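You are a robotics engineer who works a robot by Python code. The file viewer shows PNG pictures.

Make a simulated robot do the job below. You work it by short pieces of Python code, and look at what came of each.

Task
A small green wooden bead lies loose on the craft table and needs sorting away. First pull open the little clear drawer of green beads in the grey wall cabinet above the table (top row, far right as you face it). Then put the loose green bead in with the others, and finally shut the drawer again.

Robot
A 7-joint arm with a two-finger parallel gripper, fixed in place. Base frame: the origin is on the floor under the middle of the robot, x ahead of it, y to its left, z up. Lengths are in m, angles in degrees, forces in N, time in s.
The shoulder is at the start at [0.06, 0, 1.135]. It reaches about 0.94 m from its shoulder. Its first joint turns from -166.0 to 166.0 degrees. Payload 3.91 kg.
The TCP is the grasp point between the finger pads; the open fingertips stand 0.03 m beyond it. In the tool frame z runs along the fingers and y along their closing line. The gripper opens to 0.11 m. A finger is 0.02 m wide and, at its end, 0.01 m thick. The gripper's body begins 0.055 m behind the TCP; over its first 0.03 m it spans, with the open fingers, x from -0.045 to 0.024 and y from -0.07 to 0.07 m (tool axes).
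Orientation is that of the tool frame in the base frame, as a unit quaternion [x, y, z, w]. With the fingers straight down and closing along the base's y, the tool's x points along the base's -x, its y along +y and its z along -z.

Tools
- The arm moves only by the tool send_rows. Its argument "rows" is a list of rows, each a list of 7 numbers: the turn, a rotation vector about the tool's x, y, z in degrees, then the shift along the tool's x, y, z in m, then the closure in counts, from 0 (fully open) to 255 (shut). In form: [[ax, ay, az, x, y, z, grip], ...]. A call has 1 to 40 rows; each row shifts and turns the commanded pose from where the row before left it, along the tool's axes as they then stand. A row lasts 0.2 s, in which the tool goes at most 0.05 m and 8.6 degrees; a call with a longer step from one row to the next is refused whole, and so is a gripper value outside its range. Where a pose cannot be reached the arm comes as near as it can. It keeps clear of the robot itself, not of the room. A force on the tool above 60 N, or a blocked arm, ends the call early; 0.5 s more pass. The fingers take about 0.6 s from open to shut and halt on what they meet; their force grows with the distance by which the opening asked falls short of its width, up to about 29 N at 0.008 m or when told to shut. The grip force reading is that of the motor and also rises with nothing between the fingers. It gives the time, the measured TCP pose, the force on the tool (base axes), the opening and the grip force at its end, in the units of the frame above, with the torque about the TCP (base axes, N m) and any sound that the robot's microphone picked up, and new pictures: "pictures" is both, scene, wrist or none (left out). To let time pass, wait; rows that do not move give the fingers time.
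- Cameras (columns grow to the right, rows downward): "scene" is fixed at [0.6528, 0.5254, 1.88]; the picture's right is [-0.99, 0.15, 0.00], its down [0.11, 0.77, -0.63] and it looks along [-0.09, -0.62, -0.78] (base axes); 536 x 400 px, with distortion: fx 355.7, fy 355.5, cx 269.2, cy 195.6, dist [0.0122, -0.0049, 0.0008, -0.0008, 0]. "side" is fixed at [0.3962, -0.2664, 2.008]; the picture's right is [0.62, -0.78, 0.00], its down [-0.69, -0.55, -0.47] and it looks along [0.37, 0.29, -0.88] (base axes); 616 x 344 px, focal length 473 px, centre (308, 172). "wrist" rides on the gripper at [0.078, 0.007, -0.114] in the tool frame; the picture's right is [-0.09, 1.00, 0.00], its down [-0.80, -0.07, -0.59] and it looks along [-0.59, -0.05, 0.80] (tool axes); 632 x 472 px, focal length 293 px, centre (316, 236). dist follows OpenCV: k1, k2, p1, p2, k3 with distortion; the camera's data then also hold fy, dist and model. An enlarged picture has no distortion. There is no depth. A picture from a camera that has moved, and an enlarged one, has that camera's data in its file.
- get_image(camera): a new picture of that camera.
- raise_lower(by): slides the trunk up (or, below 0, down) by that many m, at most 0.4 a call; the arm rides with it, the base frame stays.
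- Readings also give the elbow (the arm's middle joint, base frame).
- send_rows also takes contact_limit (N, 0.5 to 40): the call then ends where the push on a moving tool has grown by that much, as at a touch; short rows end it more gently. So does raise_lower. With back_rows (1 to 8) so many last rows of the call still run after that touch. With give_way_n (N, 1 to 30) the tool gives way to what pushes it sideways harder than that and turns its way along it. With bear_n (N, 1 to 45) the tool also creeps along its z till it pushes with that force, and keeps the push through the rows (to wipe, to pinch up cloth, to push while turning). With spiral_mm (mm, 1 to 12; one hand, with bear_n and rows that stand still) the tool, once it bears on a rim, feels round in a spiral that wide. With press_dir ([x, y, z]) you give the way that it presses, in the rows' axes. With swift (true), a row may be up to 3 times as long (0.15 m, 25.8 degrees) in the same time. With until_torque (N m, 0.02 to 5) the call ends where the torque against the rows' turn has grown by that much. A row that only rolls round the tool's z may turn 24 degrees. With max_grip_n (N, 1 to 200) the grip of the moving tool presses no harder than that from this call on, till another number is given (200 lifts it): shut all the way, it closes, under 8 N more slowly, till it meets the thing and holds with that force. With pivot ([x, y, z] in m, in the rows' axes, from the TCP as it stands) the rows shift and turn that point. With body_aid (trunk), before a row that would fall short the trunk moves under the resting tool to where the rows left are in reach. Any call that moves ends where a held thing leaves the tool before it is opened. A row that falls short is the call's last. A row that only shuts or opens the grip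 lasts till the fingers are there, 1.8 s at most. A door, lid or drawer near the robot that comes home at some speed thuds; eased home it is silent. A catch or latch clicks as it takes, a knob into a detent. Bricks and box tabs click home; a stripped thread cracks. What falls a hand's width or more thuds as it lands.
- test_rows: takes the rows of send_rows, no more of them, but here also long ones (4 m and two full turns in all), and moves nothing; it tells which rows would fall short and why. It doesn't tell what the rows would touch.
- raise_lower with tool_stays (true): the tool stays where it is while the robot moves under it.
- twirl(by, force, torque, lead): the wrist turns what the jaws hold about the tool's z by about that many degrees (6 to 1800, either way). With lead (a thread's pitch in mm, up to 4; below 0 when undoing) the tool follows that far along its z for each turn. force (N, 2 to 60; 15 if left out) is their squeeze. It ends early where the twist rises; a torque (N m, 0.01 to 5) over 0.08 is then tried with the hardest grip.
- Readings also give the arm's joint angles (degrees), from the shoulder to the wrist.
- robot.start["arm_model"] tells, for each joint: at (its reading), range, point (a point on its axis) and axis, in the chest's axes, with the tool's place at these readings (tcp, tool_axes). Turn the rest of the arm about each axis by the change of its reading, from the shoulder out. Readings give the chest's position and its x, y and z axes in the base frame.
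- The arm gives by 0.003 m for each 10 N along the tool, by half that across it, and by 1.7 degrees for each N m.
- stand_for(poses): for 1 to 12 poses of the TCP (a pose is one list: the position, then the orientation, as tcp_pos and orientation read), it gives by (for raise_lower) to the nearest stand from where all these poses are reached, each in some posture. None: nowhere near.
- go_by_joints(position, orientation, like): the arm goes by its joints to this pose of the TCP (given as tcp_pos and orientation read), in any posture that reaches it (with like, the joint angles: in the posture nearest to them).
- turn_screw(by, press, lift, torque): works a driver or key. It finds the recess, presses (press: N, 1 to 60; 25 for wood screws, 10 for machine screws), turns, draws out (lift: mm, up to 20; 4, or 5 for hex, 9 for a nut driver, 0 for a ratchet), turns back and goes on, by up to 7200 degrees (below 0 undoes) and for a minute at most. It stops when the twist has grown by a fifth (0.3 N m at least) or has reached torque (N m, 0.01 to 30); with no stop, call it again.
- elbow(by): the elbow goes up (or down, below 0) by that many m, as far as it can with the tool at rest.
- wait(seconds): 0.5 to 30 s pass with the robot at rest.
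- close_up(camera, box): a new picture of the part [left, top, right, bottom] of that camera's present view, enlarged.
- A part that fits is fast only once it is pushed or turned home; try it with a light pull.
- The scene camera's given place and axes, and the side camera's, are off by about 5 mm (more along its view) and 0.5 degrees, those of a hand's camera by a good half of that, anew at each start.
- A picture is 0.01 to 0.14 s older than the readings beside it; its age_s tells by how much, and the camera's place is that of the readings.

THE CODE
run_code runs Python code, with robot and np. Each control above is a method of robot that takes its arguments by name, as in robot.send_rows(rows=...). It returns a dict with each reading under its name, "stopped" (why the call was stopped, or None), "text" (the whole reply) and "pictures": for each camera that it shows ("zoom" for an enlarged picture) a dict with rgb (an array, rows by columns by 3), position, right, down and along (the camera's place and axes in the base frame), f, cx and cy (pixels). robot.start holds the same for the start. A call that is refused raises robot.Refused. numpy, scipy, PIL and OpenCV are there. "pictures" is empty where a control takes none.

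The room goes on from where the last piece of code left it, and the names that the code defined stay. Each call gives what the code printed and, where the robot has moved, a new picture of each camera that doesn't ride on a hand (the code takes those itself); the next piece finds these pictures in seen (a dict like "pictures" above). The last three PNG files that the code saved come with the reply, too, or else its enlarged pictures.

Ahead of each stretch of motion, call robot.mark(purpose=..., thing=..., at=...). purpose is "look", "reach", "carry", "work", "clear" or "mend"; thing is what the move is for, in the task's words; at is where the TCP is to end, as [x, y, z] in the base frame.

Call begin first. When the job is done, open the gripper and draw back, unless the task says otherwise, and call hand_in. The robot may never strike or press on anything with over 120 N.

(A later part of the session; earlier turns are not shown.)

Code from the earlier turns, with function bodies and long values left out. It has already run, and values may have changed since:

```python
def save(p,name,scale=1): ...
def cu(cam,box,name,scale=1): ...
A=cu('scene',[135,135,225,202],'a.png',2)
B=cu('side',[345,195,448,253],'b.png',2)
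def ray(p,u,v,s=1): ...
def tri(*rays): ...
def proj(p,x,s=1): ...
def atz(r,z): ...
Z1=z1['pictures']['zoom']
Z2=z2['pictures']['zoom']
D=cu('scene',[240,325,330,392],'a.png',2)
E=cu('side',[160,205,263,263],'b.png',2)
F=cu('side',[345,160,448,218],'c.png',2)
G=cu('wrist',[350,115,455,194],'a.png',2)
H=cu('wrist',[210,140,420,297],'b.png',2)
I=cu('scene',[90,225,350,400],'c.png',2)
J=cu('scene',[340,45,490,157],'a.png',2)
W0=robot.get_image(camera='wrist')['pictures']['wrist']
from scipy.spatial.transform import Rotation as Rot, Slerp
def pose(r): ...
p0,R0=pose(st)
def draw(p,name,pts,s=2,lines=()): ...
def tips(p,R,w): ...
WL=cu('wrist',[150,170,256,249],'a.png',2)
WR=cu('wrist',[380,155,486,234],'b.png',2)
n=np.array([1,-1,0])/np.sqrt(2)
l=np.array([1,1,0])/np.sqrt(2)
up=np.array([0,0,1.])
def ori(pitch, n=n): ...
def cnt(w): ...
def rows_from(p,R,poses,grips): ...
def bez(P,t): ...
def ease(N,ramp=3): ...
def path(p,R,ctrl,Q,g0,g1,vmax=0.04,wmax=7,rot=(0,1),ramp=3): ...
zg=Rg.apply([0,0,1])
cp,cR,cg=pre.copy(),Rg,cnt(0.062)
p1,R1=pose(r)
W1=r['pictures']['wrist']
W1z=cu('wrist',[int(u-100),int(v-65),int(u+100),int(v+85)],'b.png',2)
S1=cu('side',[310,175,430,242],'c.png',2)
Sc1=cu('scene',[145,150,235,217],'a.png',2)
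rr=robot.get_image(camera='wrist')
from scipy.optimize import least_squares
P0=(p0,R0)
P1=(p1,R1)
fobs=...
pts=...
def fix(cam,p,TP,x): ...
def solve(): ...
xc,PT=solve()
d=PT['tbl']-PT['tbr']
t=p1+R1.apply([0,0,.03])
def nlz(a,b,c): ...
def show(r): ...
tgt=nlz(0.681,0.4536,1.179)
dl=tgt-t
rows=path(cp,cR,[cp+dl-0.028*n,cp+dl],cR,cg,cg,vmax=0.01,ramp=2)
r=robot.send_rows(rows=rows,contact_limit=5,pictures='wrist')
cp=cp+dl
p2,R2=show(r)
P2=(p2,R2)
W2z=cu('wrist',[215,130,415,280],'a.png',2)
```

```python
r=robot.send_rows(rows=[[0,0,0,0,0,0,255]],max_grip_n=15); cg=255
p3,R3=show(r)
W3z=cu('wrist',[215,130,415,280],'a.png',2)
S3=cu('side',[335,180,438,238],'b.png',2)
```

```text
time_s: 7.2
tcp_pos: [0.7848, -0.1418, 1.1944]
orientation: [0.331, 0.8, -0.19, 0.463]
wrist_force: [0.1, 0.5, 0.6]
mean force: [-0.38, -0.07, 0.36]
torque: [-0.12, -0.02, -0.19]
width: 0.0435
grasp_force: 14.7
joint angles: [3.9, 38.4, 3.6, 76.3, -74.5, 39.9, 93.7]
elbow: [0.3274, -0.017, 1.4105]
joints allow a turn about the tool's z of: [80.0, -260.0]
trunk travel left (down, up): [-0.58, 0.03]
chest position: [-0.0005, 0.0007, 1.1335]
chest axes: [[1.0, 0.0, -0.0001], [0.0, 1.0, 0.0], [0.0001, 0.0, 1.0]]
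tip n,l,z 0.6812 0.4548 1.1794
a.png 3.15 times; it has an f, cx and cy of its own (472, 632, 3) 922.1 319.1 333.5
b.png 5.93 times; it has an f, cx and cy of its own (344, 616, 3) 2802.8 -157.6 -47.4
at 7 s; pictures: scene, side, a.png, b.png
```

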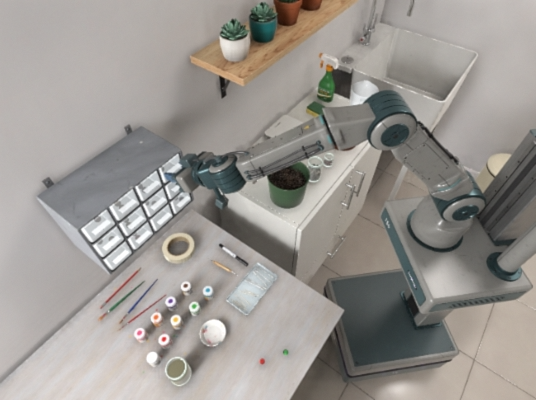

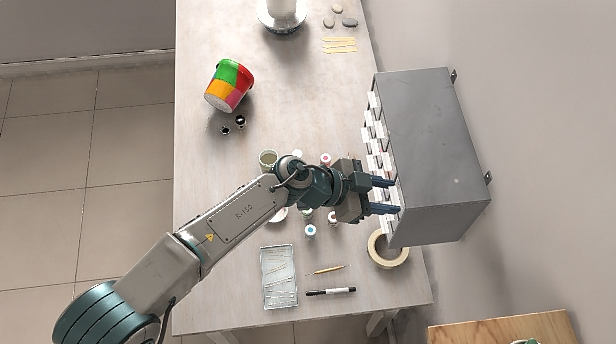

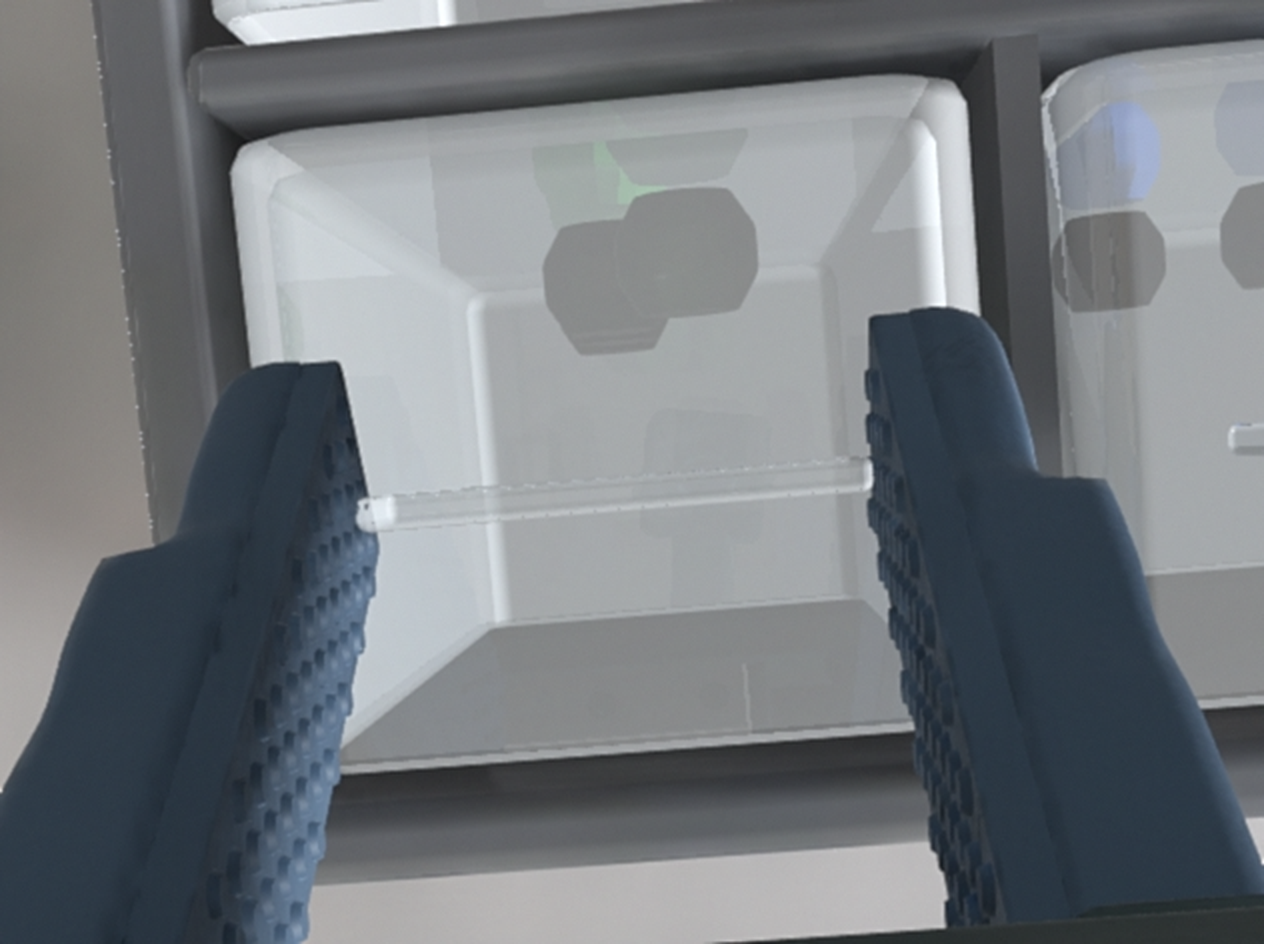

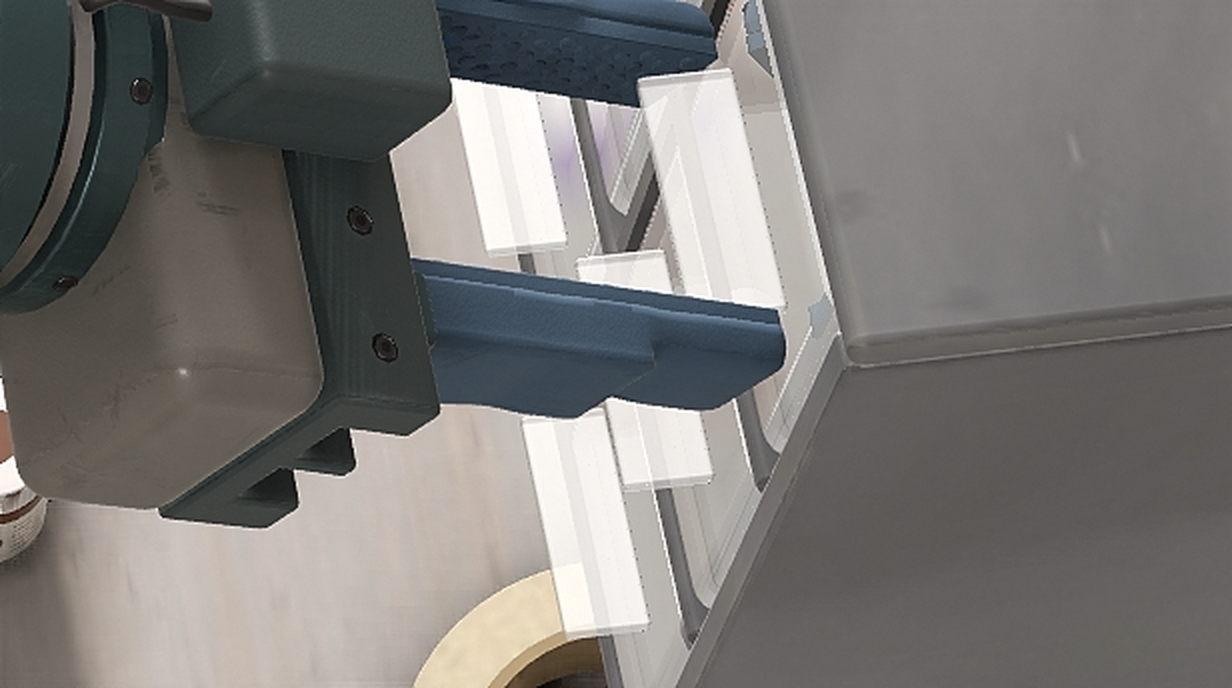

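```python
dl=-0.09*n
robot.mark(purpose='work',thing='little clear drawer of green beads (pull open)',at=[float(v) for v in p3+dl])
rows=path(cp,cR,[cp+dl],cR,cg,cg,vmax=0.01,ramp=2)
r=robot.send_rows(rows=rows,contact_limit=8,pictures='wrist')
p4,R4=show(r);P4=(p4,R4); print(r['stopped'])
if r['stopped'] is None: cp=cp+dl
W4z=cu('wrist',[215,130,415,280],'a.png',2)
S4=cu('side',[310,185,413,243],'b.png',2)
Sc4=cu('scene',[140,140,230,207],'c.png',2)
```

```text
time_s: 12.1
tcp_pos: [0.7209, -0.079, 1.1954]
orientation: [0.331, 0.801, -0.189, 0.462]
wrist_force: [-0.2, -1.5, -2.3]
torque: [-0.02, 0.03, 0.03]
width: 0.0434
grasp_force: 14.9
joint angles: [-3.5, 29.2, 2.0, 92.2, -79.1, 43.2, 105.4]
elbow: [0.2787, 0.013, 1.4482]
joints allow a turn about the tool's z of: [70.0, -270.0]
trunk travel left (down, up): [-0.58, 0.03]
chest position: [-0.0001, 0.0006, 1.1335]
chest axes: [[1.0, -0.0001, -0.0005], [0.0001, 1.0, 0.0001], [0.0005, -0.0001, 1.0]]
tip n,l,z 0.5916 0.454 1.1803
None
a.png 3.15 times; it has an f, cx and cy of its own (472, 632, 3) 922.1 319.1 333.5
b.png 5.93 times; it has an f, cx and cy of its own (344, 616, 3) 2802.8 -9.3 -77.1
c.png 5.91 times; it has an f, cx and cy of its own (396, 536, 3) 2100.5 764.1 328.4
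at 12 s; pictures: scene, side, a.png, b.png, c.png
```

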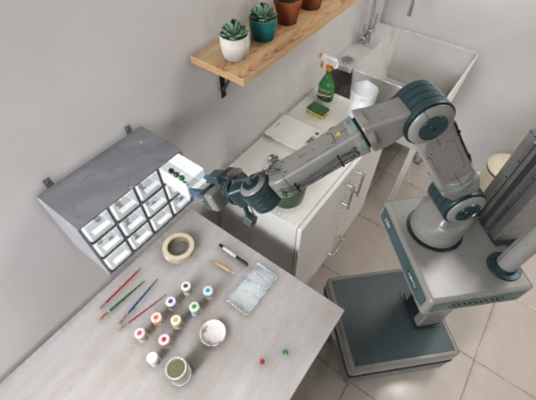

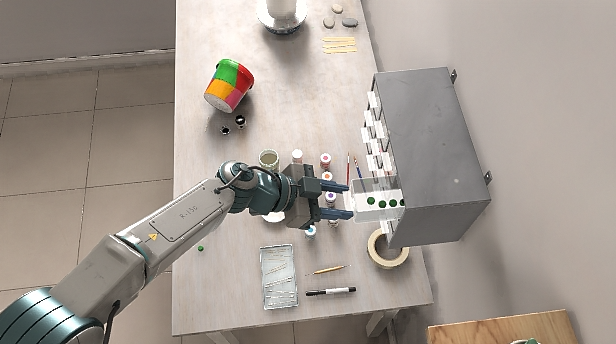

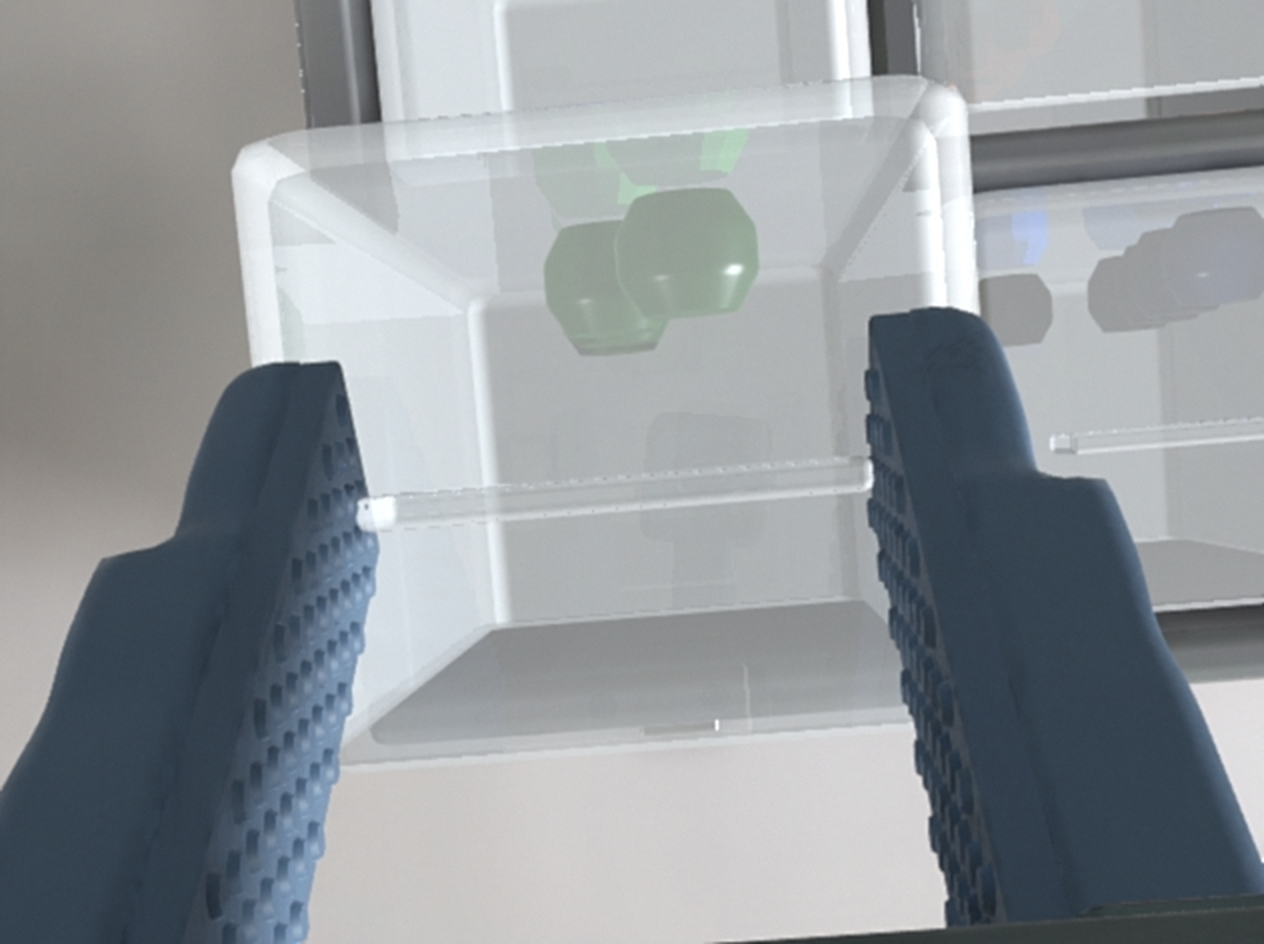

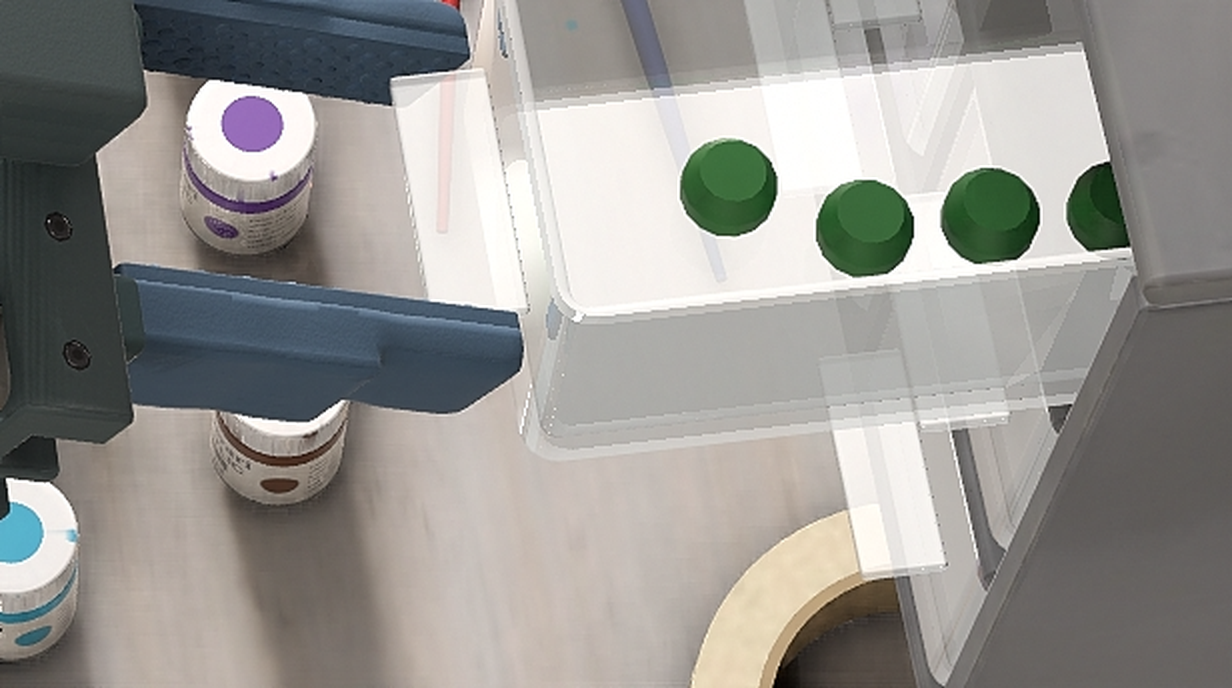

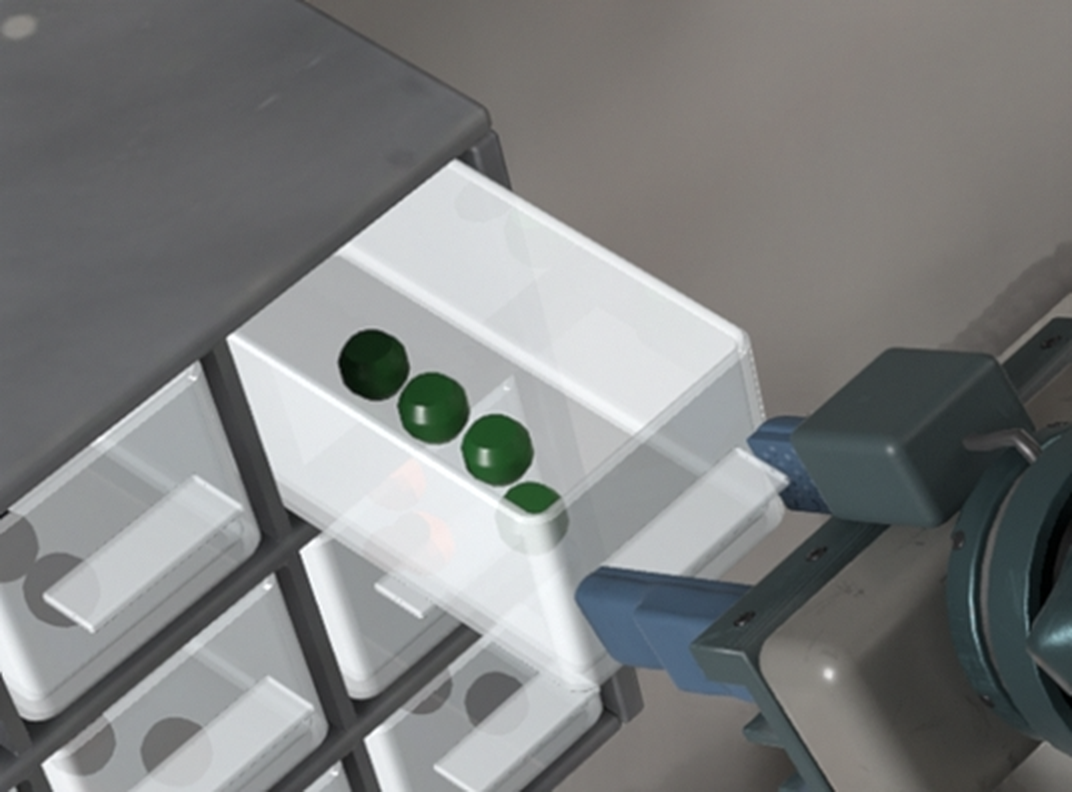

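```python
def NL(x): return np.round([x@n,x@l,x[2]],4)
def t2(pc,c,ps,s): 
    x,e=tri(ray(fix('c',pc,None,xc),*c,2),ray(fix('s',ps,None,xc),*s,2)); return NL(x),e
for nm,c,s in [('b1',(532,518),(728,187)),('b2',(497,450),(865,228)),('b3',(433,408),(990,216)),('b4',(374,364),(1115,210)),('rim front right',(746,334),(567,322)),('rim back right',(456,159),(1133,264))]:
    print(nm,t2(Sc4,c,S4,s))
q=fix('w',W4z,P4,xc)
def atn(r,a): o,d=r; return o+d*(a-o@n)/(d@n)
q2=fix('w',W2z,P2,xc)
for nm,uv in [('bottom',(600,100)),('floor',(600,143)),('top',(650,742)),('right out',(265,450)),('right in',(290,450)),('left out',(987,400)),('left in',(955,400))]:
    print(nm,NL(atn(ray(q2,*uv,2),0.689)))
for yaw in (-45,-35,-25):
  nn=np.array([np.cos(np.radians(yaw)),np.sin(np.radians(yaw)),0])
  for pitch in (50,55,60,65):
    R=ori(pitch,nn); z=R.apply([0,0,1]); g=nlz(0.655,0.4536,1.178)-0.03*z
    print(yaw,pitch,np.linalg.norm(g-0.205*z-[0.06,0,1.134]).round(3),robot.stand_for(poses=[list(g)+list(R.as_quat()),list(g-0.07*z)+list(R.as_quat())])['text'])
```

```text
b1 (array([0.6392, 0.4606, 1.16  ]), [0.0001, 0.0001])
b2 (array([0.6603, 0.4506, 1.1599]), [0.0001, 0.0001])
b3 (array([0.6812, 0.4503, 1.16  ]), [0.0001, 0.0001])
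b4 (array([0.7019, 0.4488, 1.1603]), [0.0002, 0.0002])
rim front right (array([0.6011, 0.42  , 1.2095]), [0.0009, 0.0009])
rim back right (array([0.69  , 0.4194, 1.2097]), [0.0014, 0.0014])
bottom [0.689  0.4555 1.1506]
floor [0.689  0.4552 1.1543]
top [0.689  0.4555 1.2081]
right out [0.689  0.4227 1.1788]
right in [0.689  0.4249 1.179 ]
left out [0.689  0.4878 1.1795]
left in [0.689  0.485  1.1793]
-45 50 0.657 by: 0.0
-45 55 0.673 by: 0.0
-45 60 0.69 by: 0.0
-45 65 0.706 by: None
-35 50 0.643 by: 0.0
-35 55 0.661 by: 0.0
-35 60 0.679 by: 0.0
-35 65 0.697 by: None
-25 50 0.633 by: 0.0
-25 55 0.652 by: 0.0
-25 60 0.672 by: 0.0
-25 65 0.691 by: 0.0
at 12 s; pictures: scene, side
```

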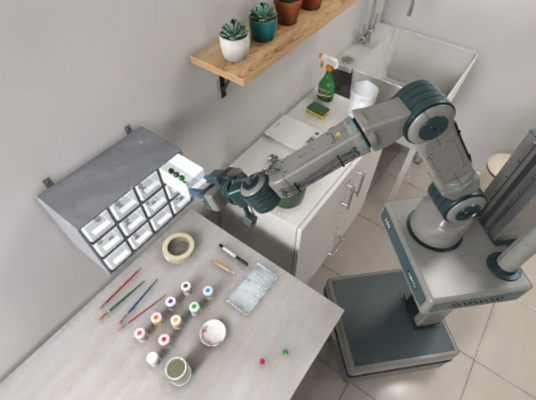

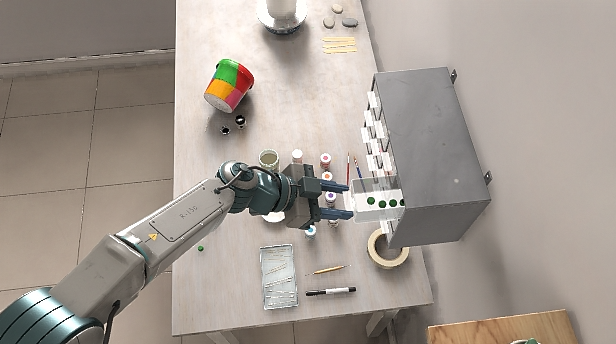

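```python
Rb=ori(90); over=np.array([0.5516,0.2255,0.835])
rows=path(cp,cR,[cp-0.15*n,over+0.2*up,over],Rb,cnt(0.056),cnt(0.042),rot=(0.08,0.95))
print(len(rows),robot.test_rows(rows=rows+[[0,0,0,0,0,0.05,158]])['text'])
assert 'every row is in reach' in robot.test_rows(rows=rows)['text']
robot.mark(purpose='clear',thing='little clear drawer of green beads (let go of the tab)',at=[float(v) for v in p4])
r=robot.send_rows(rows=[[0,0,0,0,0,0,cnt(0.056)]]); print(r['width'],r['wrist_force'],r['stopped'])
assert r['width']>0.05
robot.mark(purpose='reach',thing='loose green bead',at=[0.5516,0.2255,0.784])
r=robot.send_rows(rows=rows,pictures='wrist'); cp,cR,cg=over.copy(),Rb,cnt(0.042)
p5,R5=show(r);P5=(p5,R5)
W5=r['pictures']['wrist'];save(W5,'a.png',2)
u,v=proj(fix('w',W5,P5,xc),PT['green']);print(u,v)
W5z=cu('wrist',[235,120,395,240],'b.png',2)
Sc5=cu('scene',[240,315,330,382],'c.png',2)
```

```text
17 every row is in reach
0.0565 [-0.4, -0.2, -0.1] None
time_s: 17.7
tcp_pos: [0.5506, 0.2272, 0.8343]
orientation: [0.383, 0.924, 0.0, 0.002]
wrist_force: [-0.2, 0.6, -0.4]
torque: [0.01, 0.02, 0.01]
width: 0.0414
grasp_force: 0.1
joint angles: [-6.6, 58.1, 25.8, 95.3, -39.4, 35.9, 99.6]
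elbow: [0.3955, 0.0557, 1.3083]
joints allow a turn about the tool's z of: [150.0, -290.0]
trunk travel left (down, up): [-0.58, 0.03]
chest position: [-0.0006, 0.0005, 1.1344]
chest axes: [[1.0, 0.0, 0.0], [0.0, 1.0, -0.0003], [0.0, 0.0003, 1.0]]
tip n,l,z 0.2288 0.55 0.8043
313.0675089573739 171.93693065552202
b.png 3.93 times; it has an f, cx and cy of its own (472, 632, 3) 1152.6 319.9 456.3
c.png 5.94 times; it has an f, cx and cy of its own (396, 536, 3) 2113.5 174.0 -708.2
at 18 s; pictures: scene, side, a.png, b.png, c.png
```

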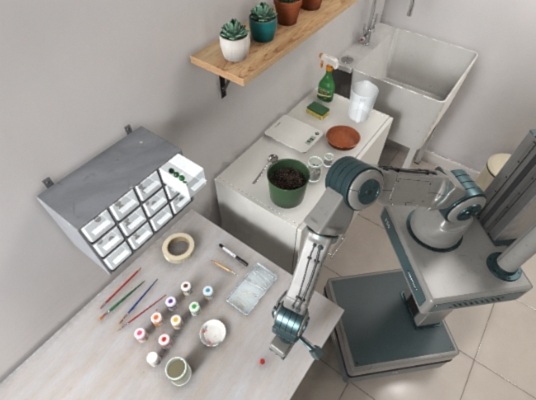

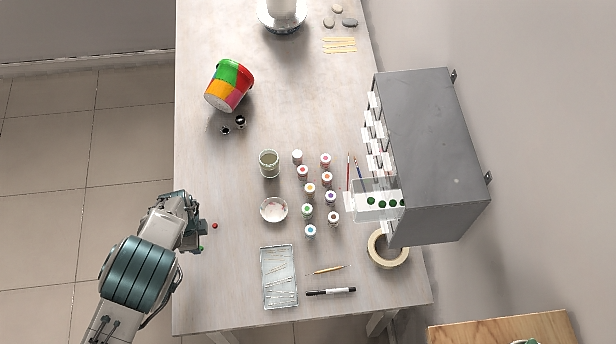

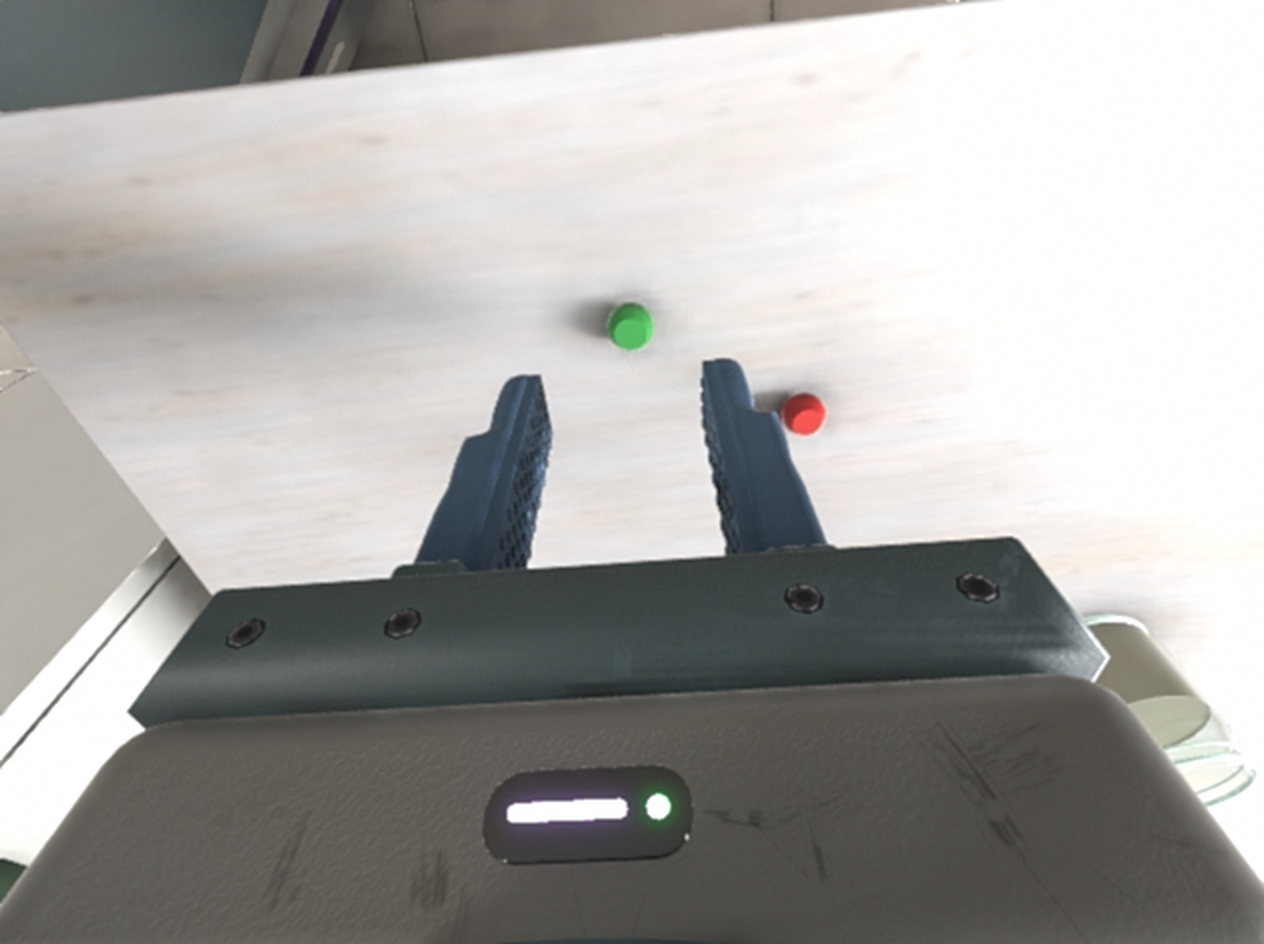

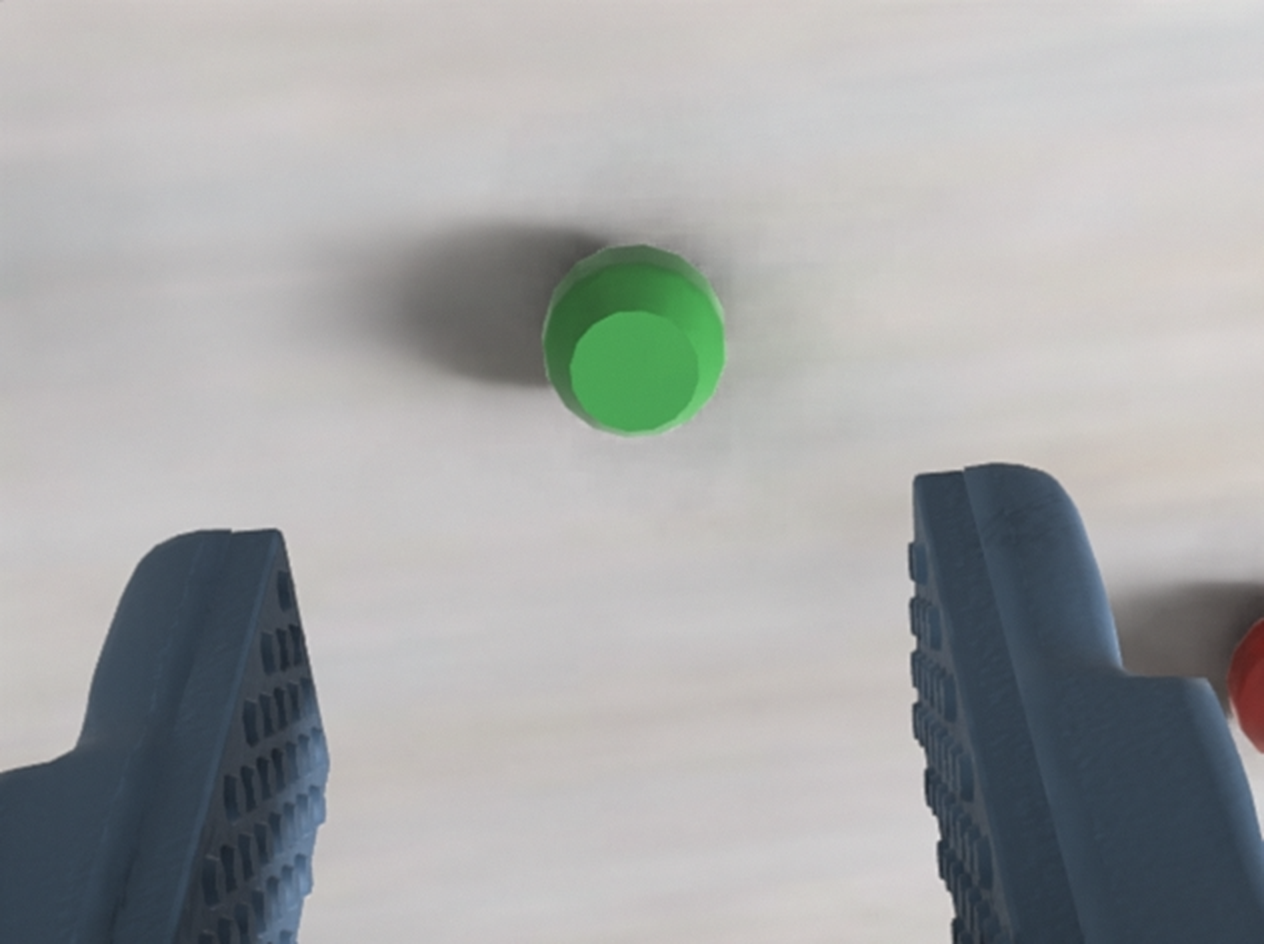

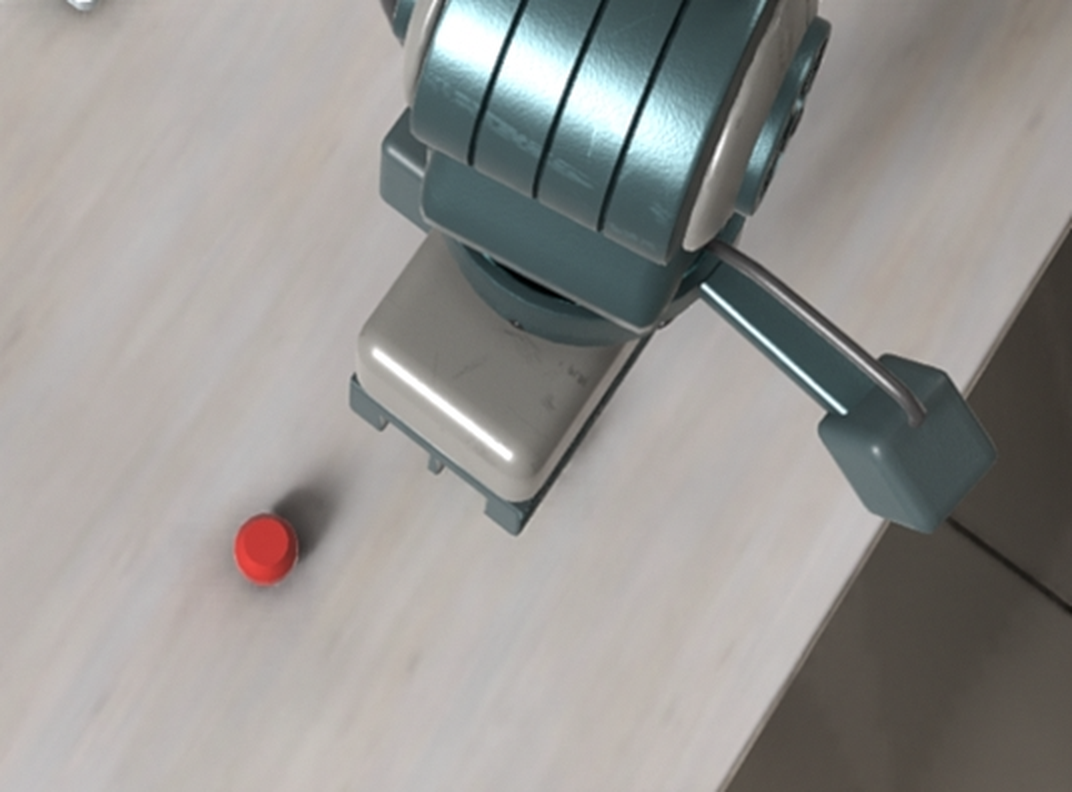

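```python
pts['green'].append(('w',W5z,2,P5,634,371)); pts['red'].append(('w',W5,2,P5,807,421))
pts['tor'].append(('w',W2z,2,P2,362,525)); pts['tol'].append(('w',W2z,2,P2,877,483)); pts['tfr'].append(('w',W2z,2,P2,200,885))
xc,PT=solve()
for k in ('green','red','tor','tol','tir','tfr','tabcorner','tabcorner2'): print(k,PT[k],NL(PT[k]))
q=fix('w',W5z,P5,xc)
for z in (0.760,0.765,0.770):
    a=atz(ray(q,543,340,2),z-0.0065);b=atz(ray(q,726,340,2),z-0.0065)
    g=atz(ray(q,634,371,2),z); rd=atz(ray(fix('w',W5,P5,xc),807,421,2),z)
    print(z,NL(g),'dia',np.linalg.norm(a-b),'dist',np.linalg.norm(g-rd))
print(np.linalg.norm(PT['green']-PT['red']))
qs=fix('s',S4,None,xc);print('dia drawer bead',np.linalg.norm(atz(ray(qs,680,187,2),1.16)-atz(ray(qs,777,187,2),1.16)))
q4=fix('w',W4z,P4,xc);print([NL(atn(ray(q4,*uv,2),a)) for uv,a in [((617,262),.639),((759,250),.639),((690,188),.634),((695,317),.644)]])
```

```text
rms 0.6127334885241338 2.3824966134208077
[[-0.0005 -0.0075  0.0012]
 [ 0.0005  0.0065 -0.0033]
 [-0.0009  0.003  -0.0023]
 [-0.005  -0.0005 -0.0063]
 [ 0.0011  0.0014  0.0026]
 [-0.0024 -0.0016  0.0044]] [-0.0003  0.0003 -0.0009]
green [0.5514 0.2277 0.7619] [0.2289 0.5509 0.7619]
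red [0.6242 0.2427 0.7612] [0.2698 0.6129 0.7612]
tor [ 0.7814 -0.1688  1.1859] [0.6719 0.4331 1.1859]
tol [ 0.8119 -0.1392  1.1858] [0.6725 0.4756 1.1858]
tir [ 0.7925 -0.1804  1.1849] [0.6879 0.4329 1.1849]
tfr [ 0.7773 -0.1952  1.219 ] [0.6876 0.4116 1.219 ]
tabcorner [0.3396 0.1273 0.7478] [0.1502 0.3302 0.7478]
tabcorner2 [ 0.8204 -0.3528  0.7503] [0.8295 0.3306 0.7503]
0.76 [0.2297 0.551  0.76  ] dia 0.016119314279535713 dist 0.0741165291801965
0.765 [0.2275 0.5512 0.765 ] dia 0.015701531269001198 dist 0.07212858385875852
0.77 [0.2254 0.5514 0.77  ] dia 0.015283748258466746 dist 0.07014063853732067
0.07427103460062816
dia drawer bead 0.016075492365324722
[array([0.639 , 0.4534, 1.1592]), array([0.639 , 0.4692, 1.1593]), array([0.634 , 0.4622, 1.1526]), array([0.644 , 0.4615, 1.1656])]
at 18 s; pictures: none, as the robot has not moved
```

```python
t=p5+R5.apply([0,0,.03]); dl=nlz(0.2305,0.551,0.750)-t
rows=path(cp,cR,[cp+dl],cR,cg,cg,vmax=0.01,ramp=3)
r=robot.send_rows(rows=rows,contact_limit=4); print(r['stopped'])
if r['stopped'] is None: cp=cp+dl
p6,R6=show(r);P6=(p6,R6)
W6z=cu('wrist',[235,140,395,260],'a.png',2)
S6=cu('side',[150,210,253,268],'b.png',2)
```

```text
None
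time_s: 20.5
tcp_pos: [0.5525, 0.2266, 0.7805]
orientation: [0.383, 0.924, 0.0, 0.002]
wrist_force: [-0.1, 0.5, 0.4]
torque: [-0.04, 0.04, 0.0]
width: 0.0414
grasp_force: 0.1
joint angles: [-8.9, 64.4, 22.2, 92.0, -40.7, 31.8, 100.2]
elbow: [0.4111, 0.0697, 1.2675]
joints allow a turn about the tool's z of: [150.0, -290.0]
trunk travel left (down, up): [-0.58, 0.03]
chest position: [-0.0005, 0.0003, 1.1344]
chest axes: [[1.0, 0.0, -0.0001], [0.0, 1.0, -0.0001], [0.0001, 0.0001, 1.0]]
tip n,l,z 0.2306 0.551 0.7505
a.png 3.93 times; it has an f, cx and cy of its own (472, 632, 3) 1152.6 319.9 377.6
b.png 5.93 times; it has an f, cx and cy of its own (344, 616, 3) 2802.8 939.7 -225.4
at 21 s; pictures: scene, side, a.png, b.png
```

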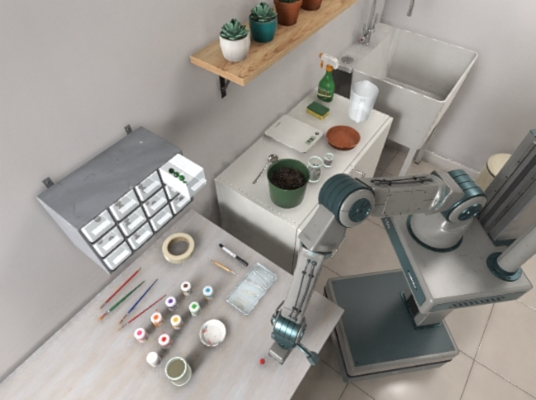

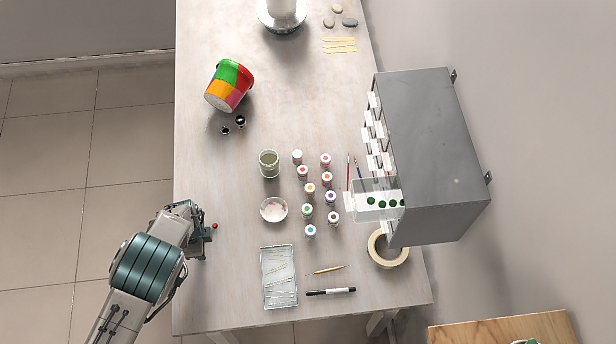

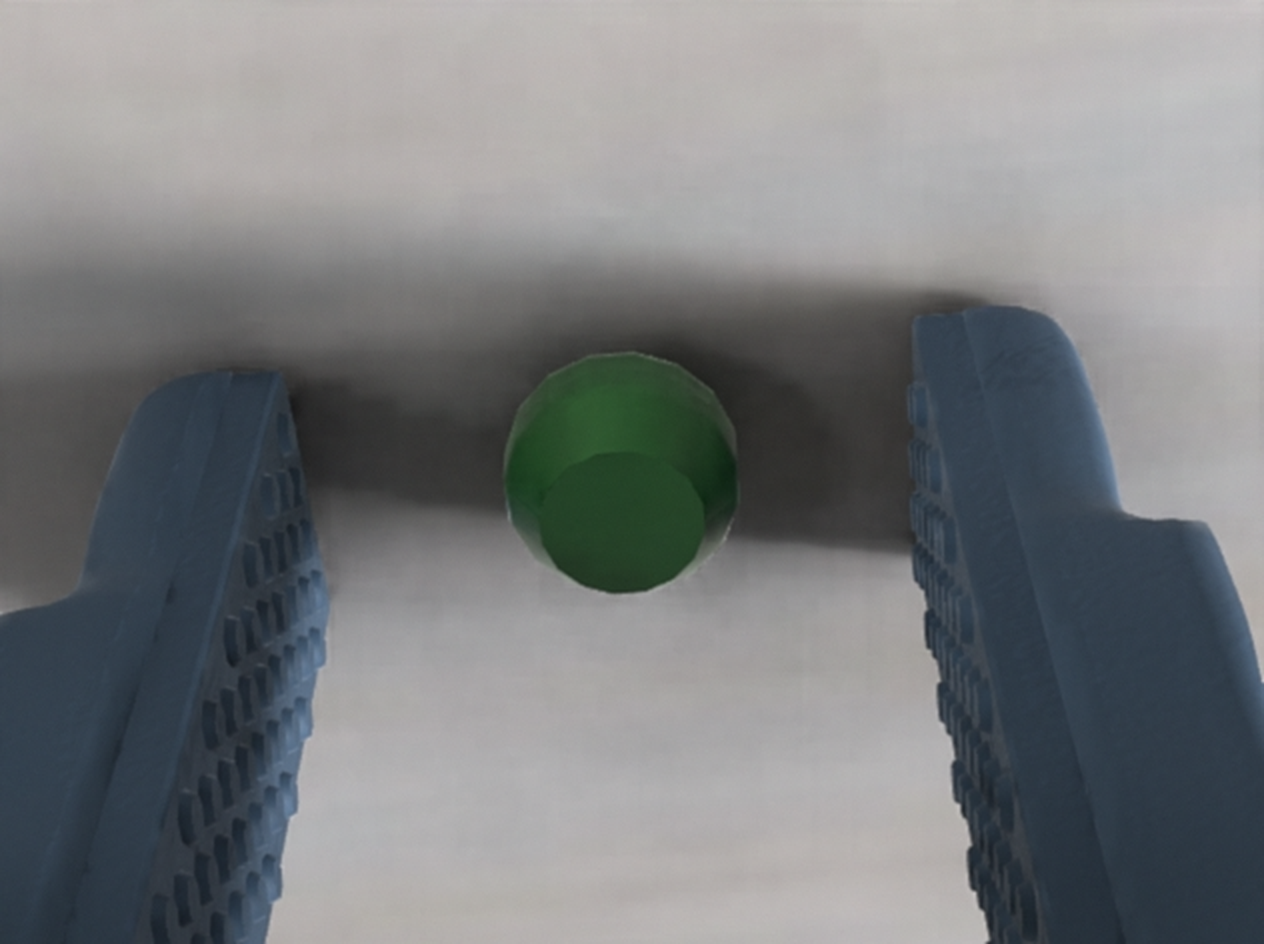

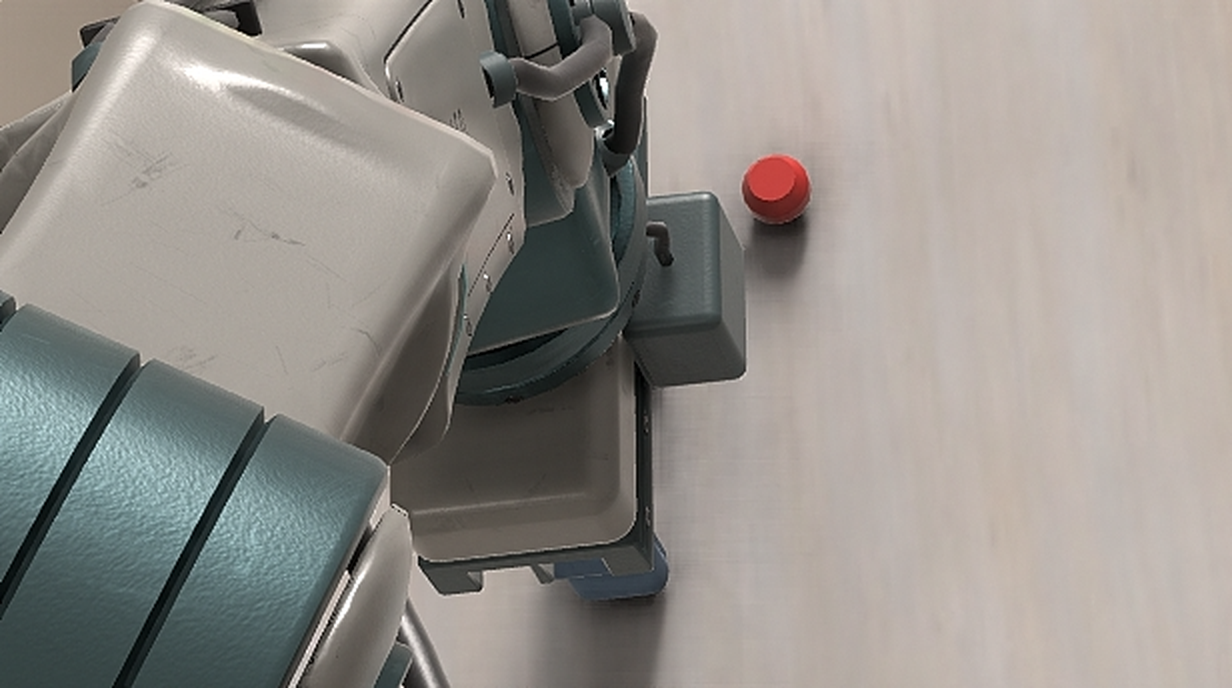

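```python
q6=fix('w',W6z,P6,xc)
g,e=tri(ray(q6,622,522,2),ray(fix('w',W5z,P5,xc),634,371,2));print(NL(g),e,'tool',R6.inv().apply(g-p6))
for z in (0.751,0.754,0.757): print(z,np.linalg.norm(atz(ray(q6,504,480,2),z)-atz(ray(q6,739,470,2),z)))
assert g[2]>0.7595
r=robot.send_rows(rows=[[0,0,0,0,0,0,255]],max_grip_n=10); cg=255
p7,R7=show(r);P7=(p7,R7)
W7z=cu('wrist',[235,140,395,260],'a.png',2)
```

```text
[0.2295 0.5507 0.7603] [0.0003, 0.0003] tool [ 0.001  -0.0002  0.0202]
0.751 0.016319415703794204
0.754 0.01596900036506442
0.757 0.015618585026334798
time_s: 22.9
tcp_pos: [0.5528, 0.2267, 0.7804]
orientation: [0.383, 0.924, -0.001, 0.001]
wrist_force: [0.4, 0.5, 0.7]
mean force: [-0.16, -0.21, 0.38]
torque: [0.01, 0.0, 0.01]
width: 0.0151
grasp_force: 8.5
joint angles: [-8.9, 64.4, 22.2, 91.9, -40.5, 32.0, 100.0]
elbow: [0.4111, 0.0697, 1.2675]
joints allow a turn about the tool's z of: [150.0, -290.0]
trunk travel left (down, up): [-0.58, 0.03]
chest position: [-0.0005, 0.0003, 1.1344]
chest axes: [[1.0, 0.0, -0.0001], [0.0, 1.0, -0.0001], [0.0001, 0.0001, 1.0]]
tip n,l,z 0.2307 0.5512 0.7504
a.png 3.93 times; it has an f, cx and cy of its own (472, 632, 3) 1152.6 319.9 377.6
at 23 s; pictures: scene, side, a.png
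```

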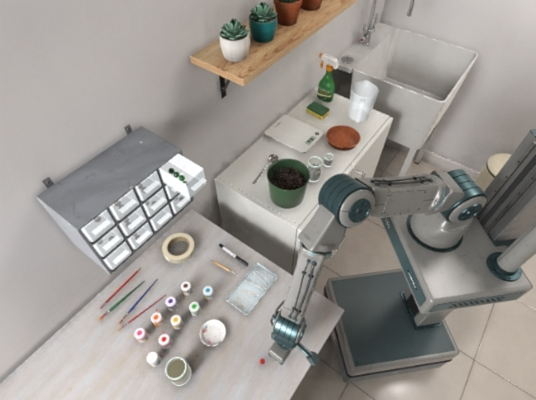

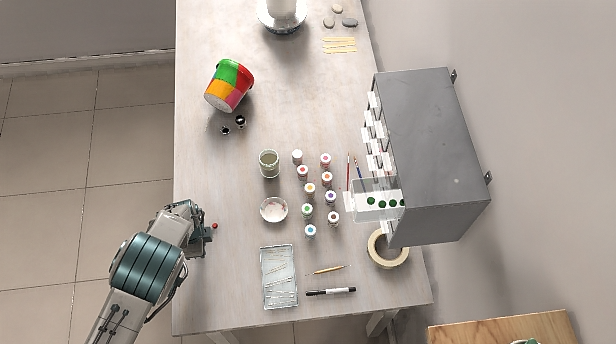

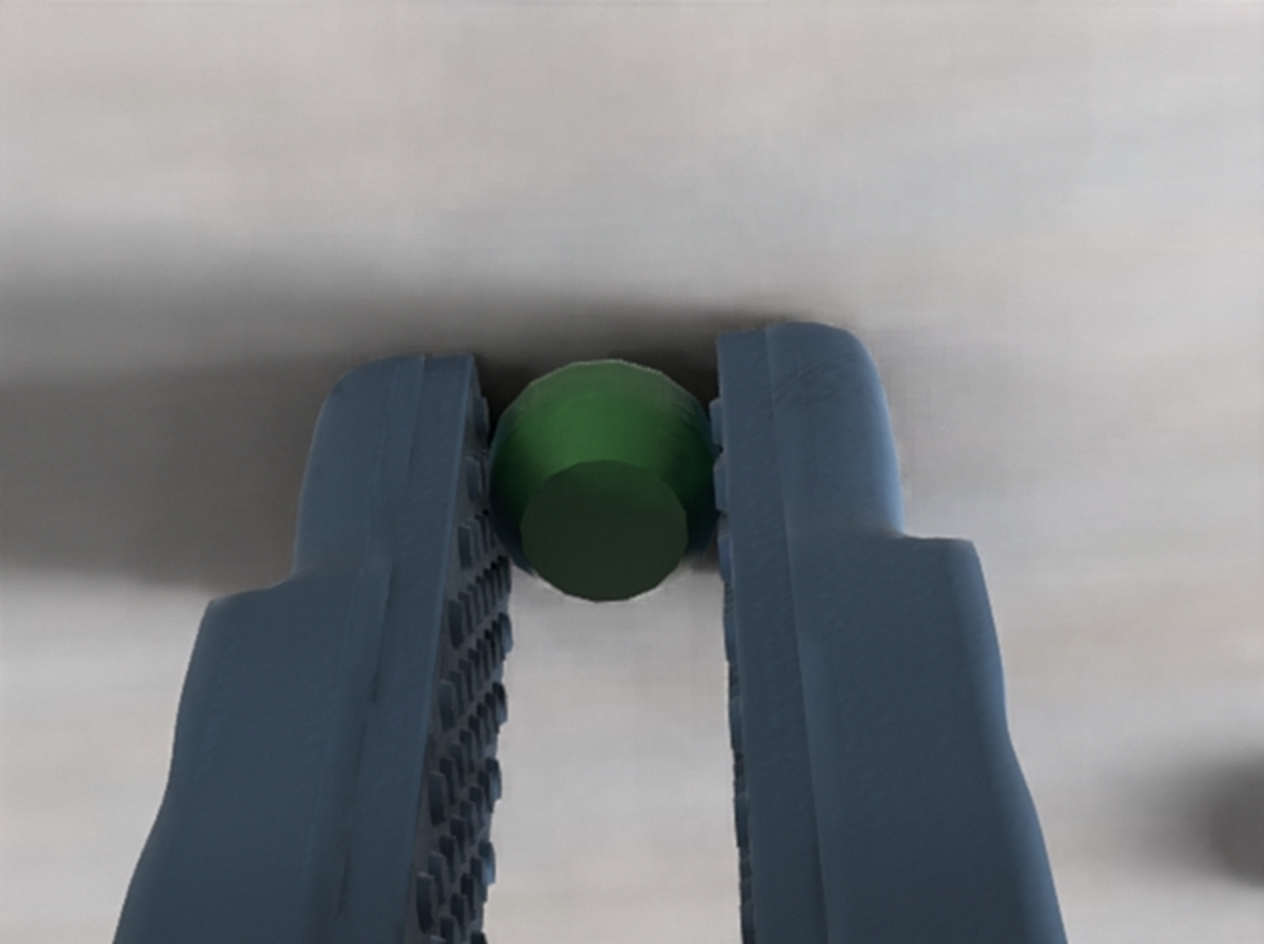

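```python
Rd=ori(60); bt=np.array([0.0005,0,0.0266])
drop=nlz(0.641,0.4535,1.179)-Rd.apply(bt); pre2=nlz(0.622,0.4535,1.24)-Rd.apply(bt)
ctrl=[cp+0.25*up,pre2-0.17*n+0.09*up,pre2]
for f in np.linspace(0.7,1,7): print(NL(bez([cp]+ctrl,f)+Rd.apply([0.01,0,0.03])))
rows=path(cp,cR,ctrl,Rd,255,255,rot=(0.1,0.9),ramp=4)
tx=robot.test_rows(rows=rows+rows_from(pre2,Rd,[(drop,Rd)],[255]))['text'];print(len(rows),tx)
assert 'every row is in reach' in tx
robot.mark(purpose='carry',thing='loose green bead',at=[float(v) for v in drop])
r=robot.send_rows(rows=rows,pictures='wrist'); print(r['stopped'])
if r['stopped'] is None: cp,cR=pre2.copy(),Rd
p8,R8=show(r);P8=(p8,R8); print('bead',NL(p8+R8.apply(bt)))
W8z=cu('wrist',[205,85,425,250],'a.png',2)
S8=cu('side',[310,170,430,237],'b.png',2)
Sc8=cu('scene',[140,135,240,210],'c.png',2)
```

```text
[0.4591 0.4744 1.215 ]
[0.4849 0.4686 1.23  ]
[0.511  0.4636 1.2407]
[0.5373 0.4594 1.2466]
[0.5636 0.4562 1.2474]
[0.5897 0.4542 1.2428]
[0.6155 0.4535 1.2323]
22 every row is in reach
None
time_s: 27.8
tcp_pos: [0.7482, -0.1101, 1.263]
orientation: [0.368, 0.893, -0.098, 0.238]
wrist_force: [0.2, 0.6, 0.4]
torque: [-0.03, -0.02, 0.01]
width: 0.0151
grasp_force: 8.6
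joint angles: [15.6, 40.5, 26.3, 52.0, -40.2, 71.7, 53.3]
elbow: [0.3239, -0.0568, 1.4034]
joints allow a turn about the tool's z of: [130.0, -230.0]
trunk travel left (down, up): [-0.58, 0.03]
chest position: [-0.0004, 0.0001, 1.1341]
chest axes: [[1.0, 0.0, 0.0], [0.0, 1.0, -0.0001], [0.0, 0.0001, 1.0]]
tip n,l,z 0.6218 0.4513 1.237
bead [0.6197 0.4513 1.2397]
a.png 2.86 times; it has an f, cx and cy of its own (472, 632, 3) 838.2 318.9 432.0
b.png 5.13 times; it has an f, cx and cy of its own (344, 616, 3) 2425.8 -10.3 10.3
c.png 5.27 times; it has an f, cx and cy of its own (396, 536, 3) 1874.8 684.6 319.6
at 28 s; pictures: scene, side, a.png, b.png, c.png
```

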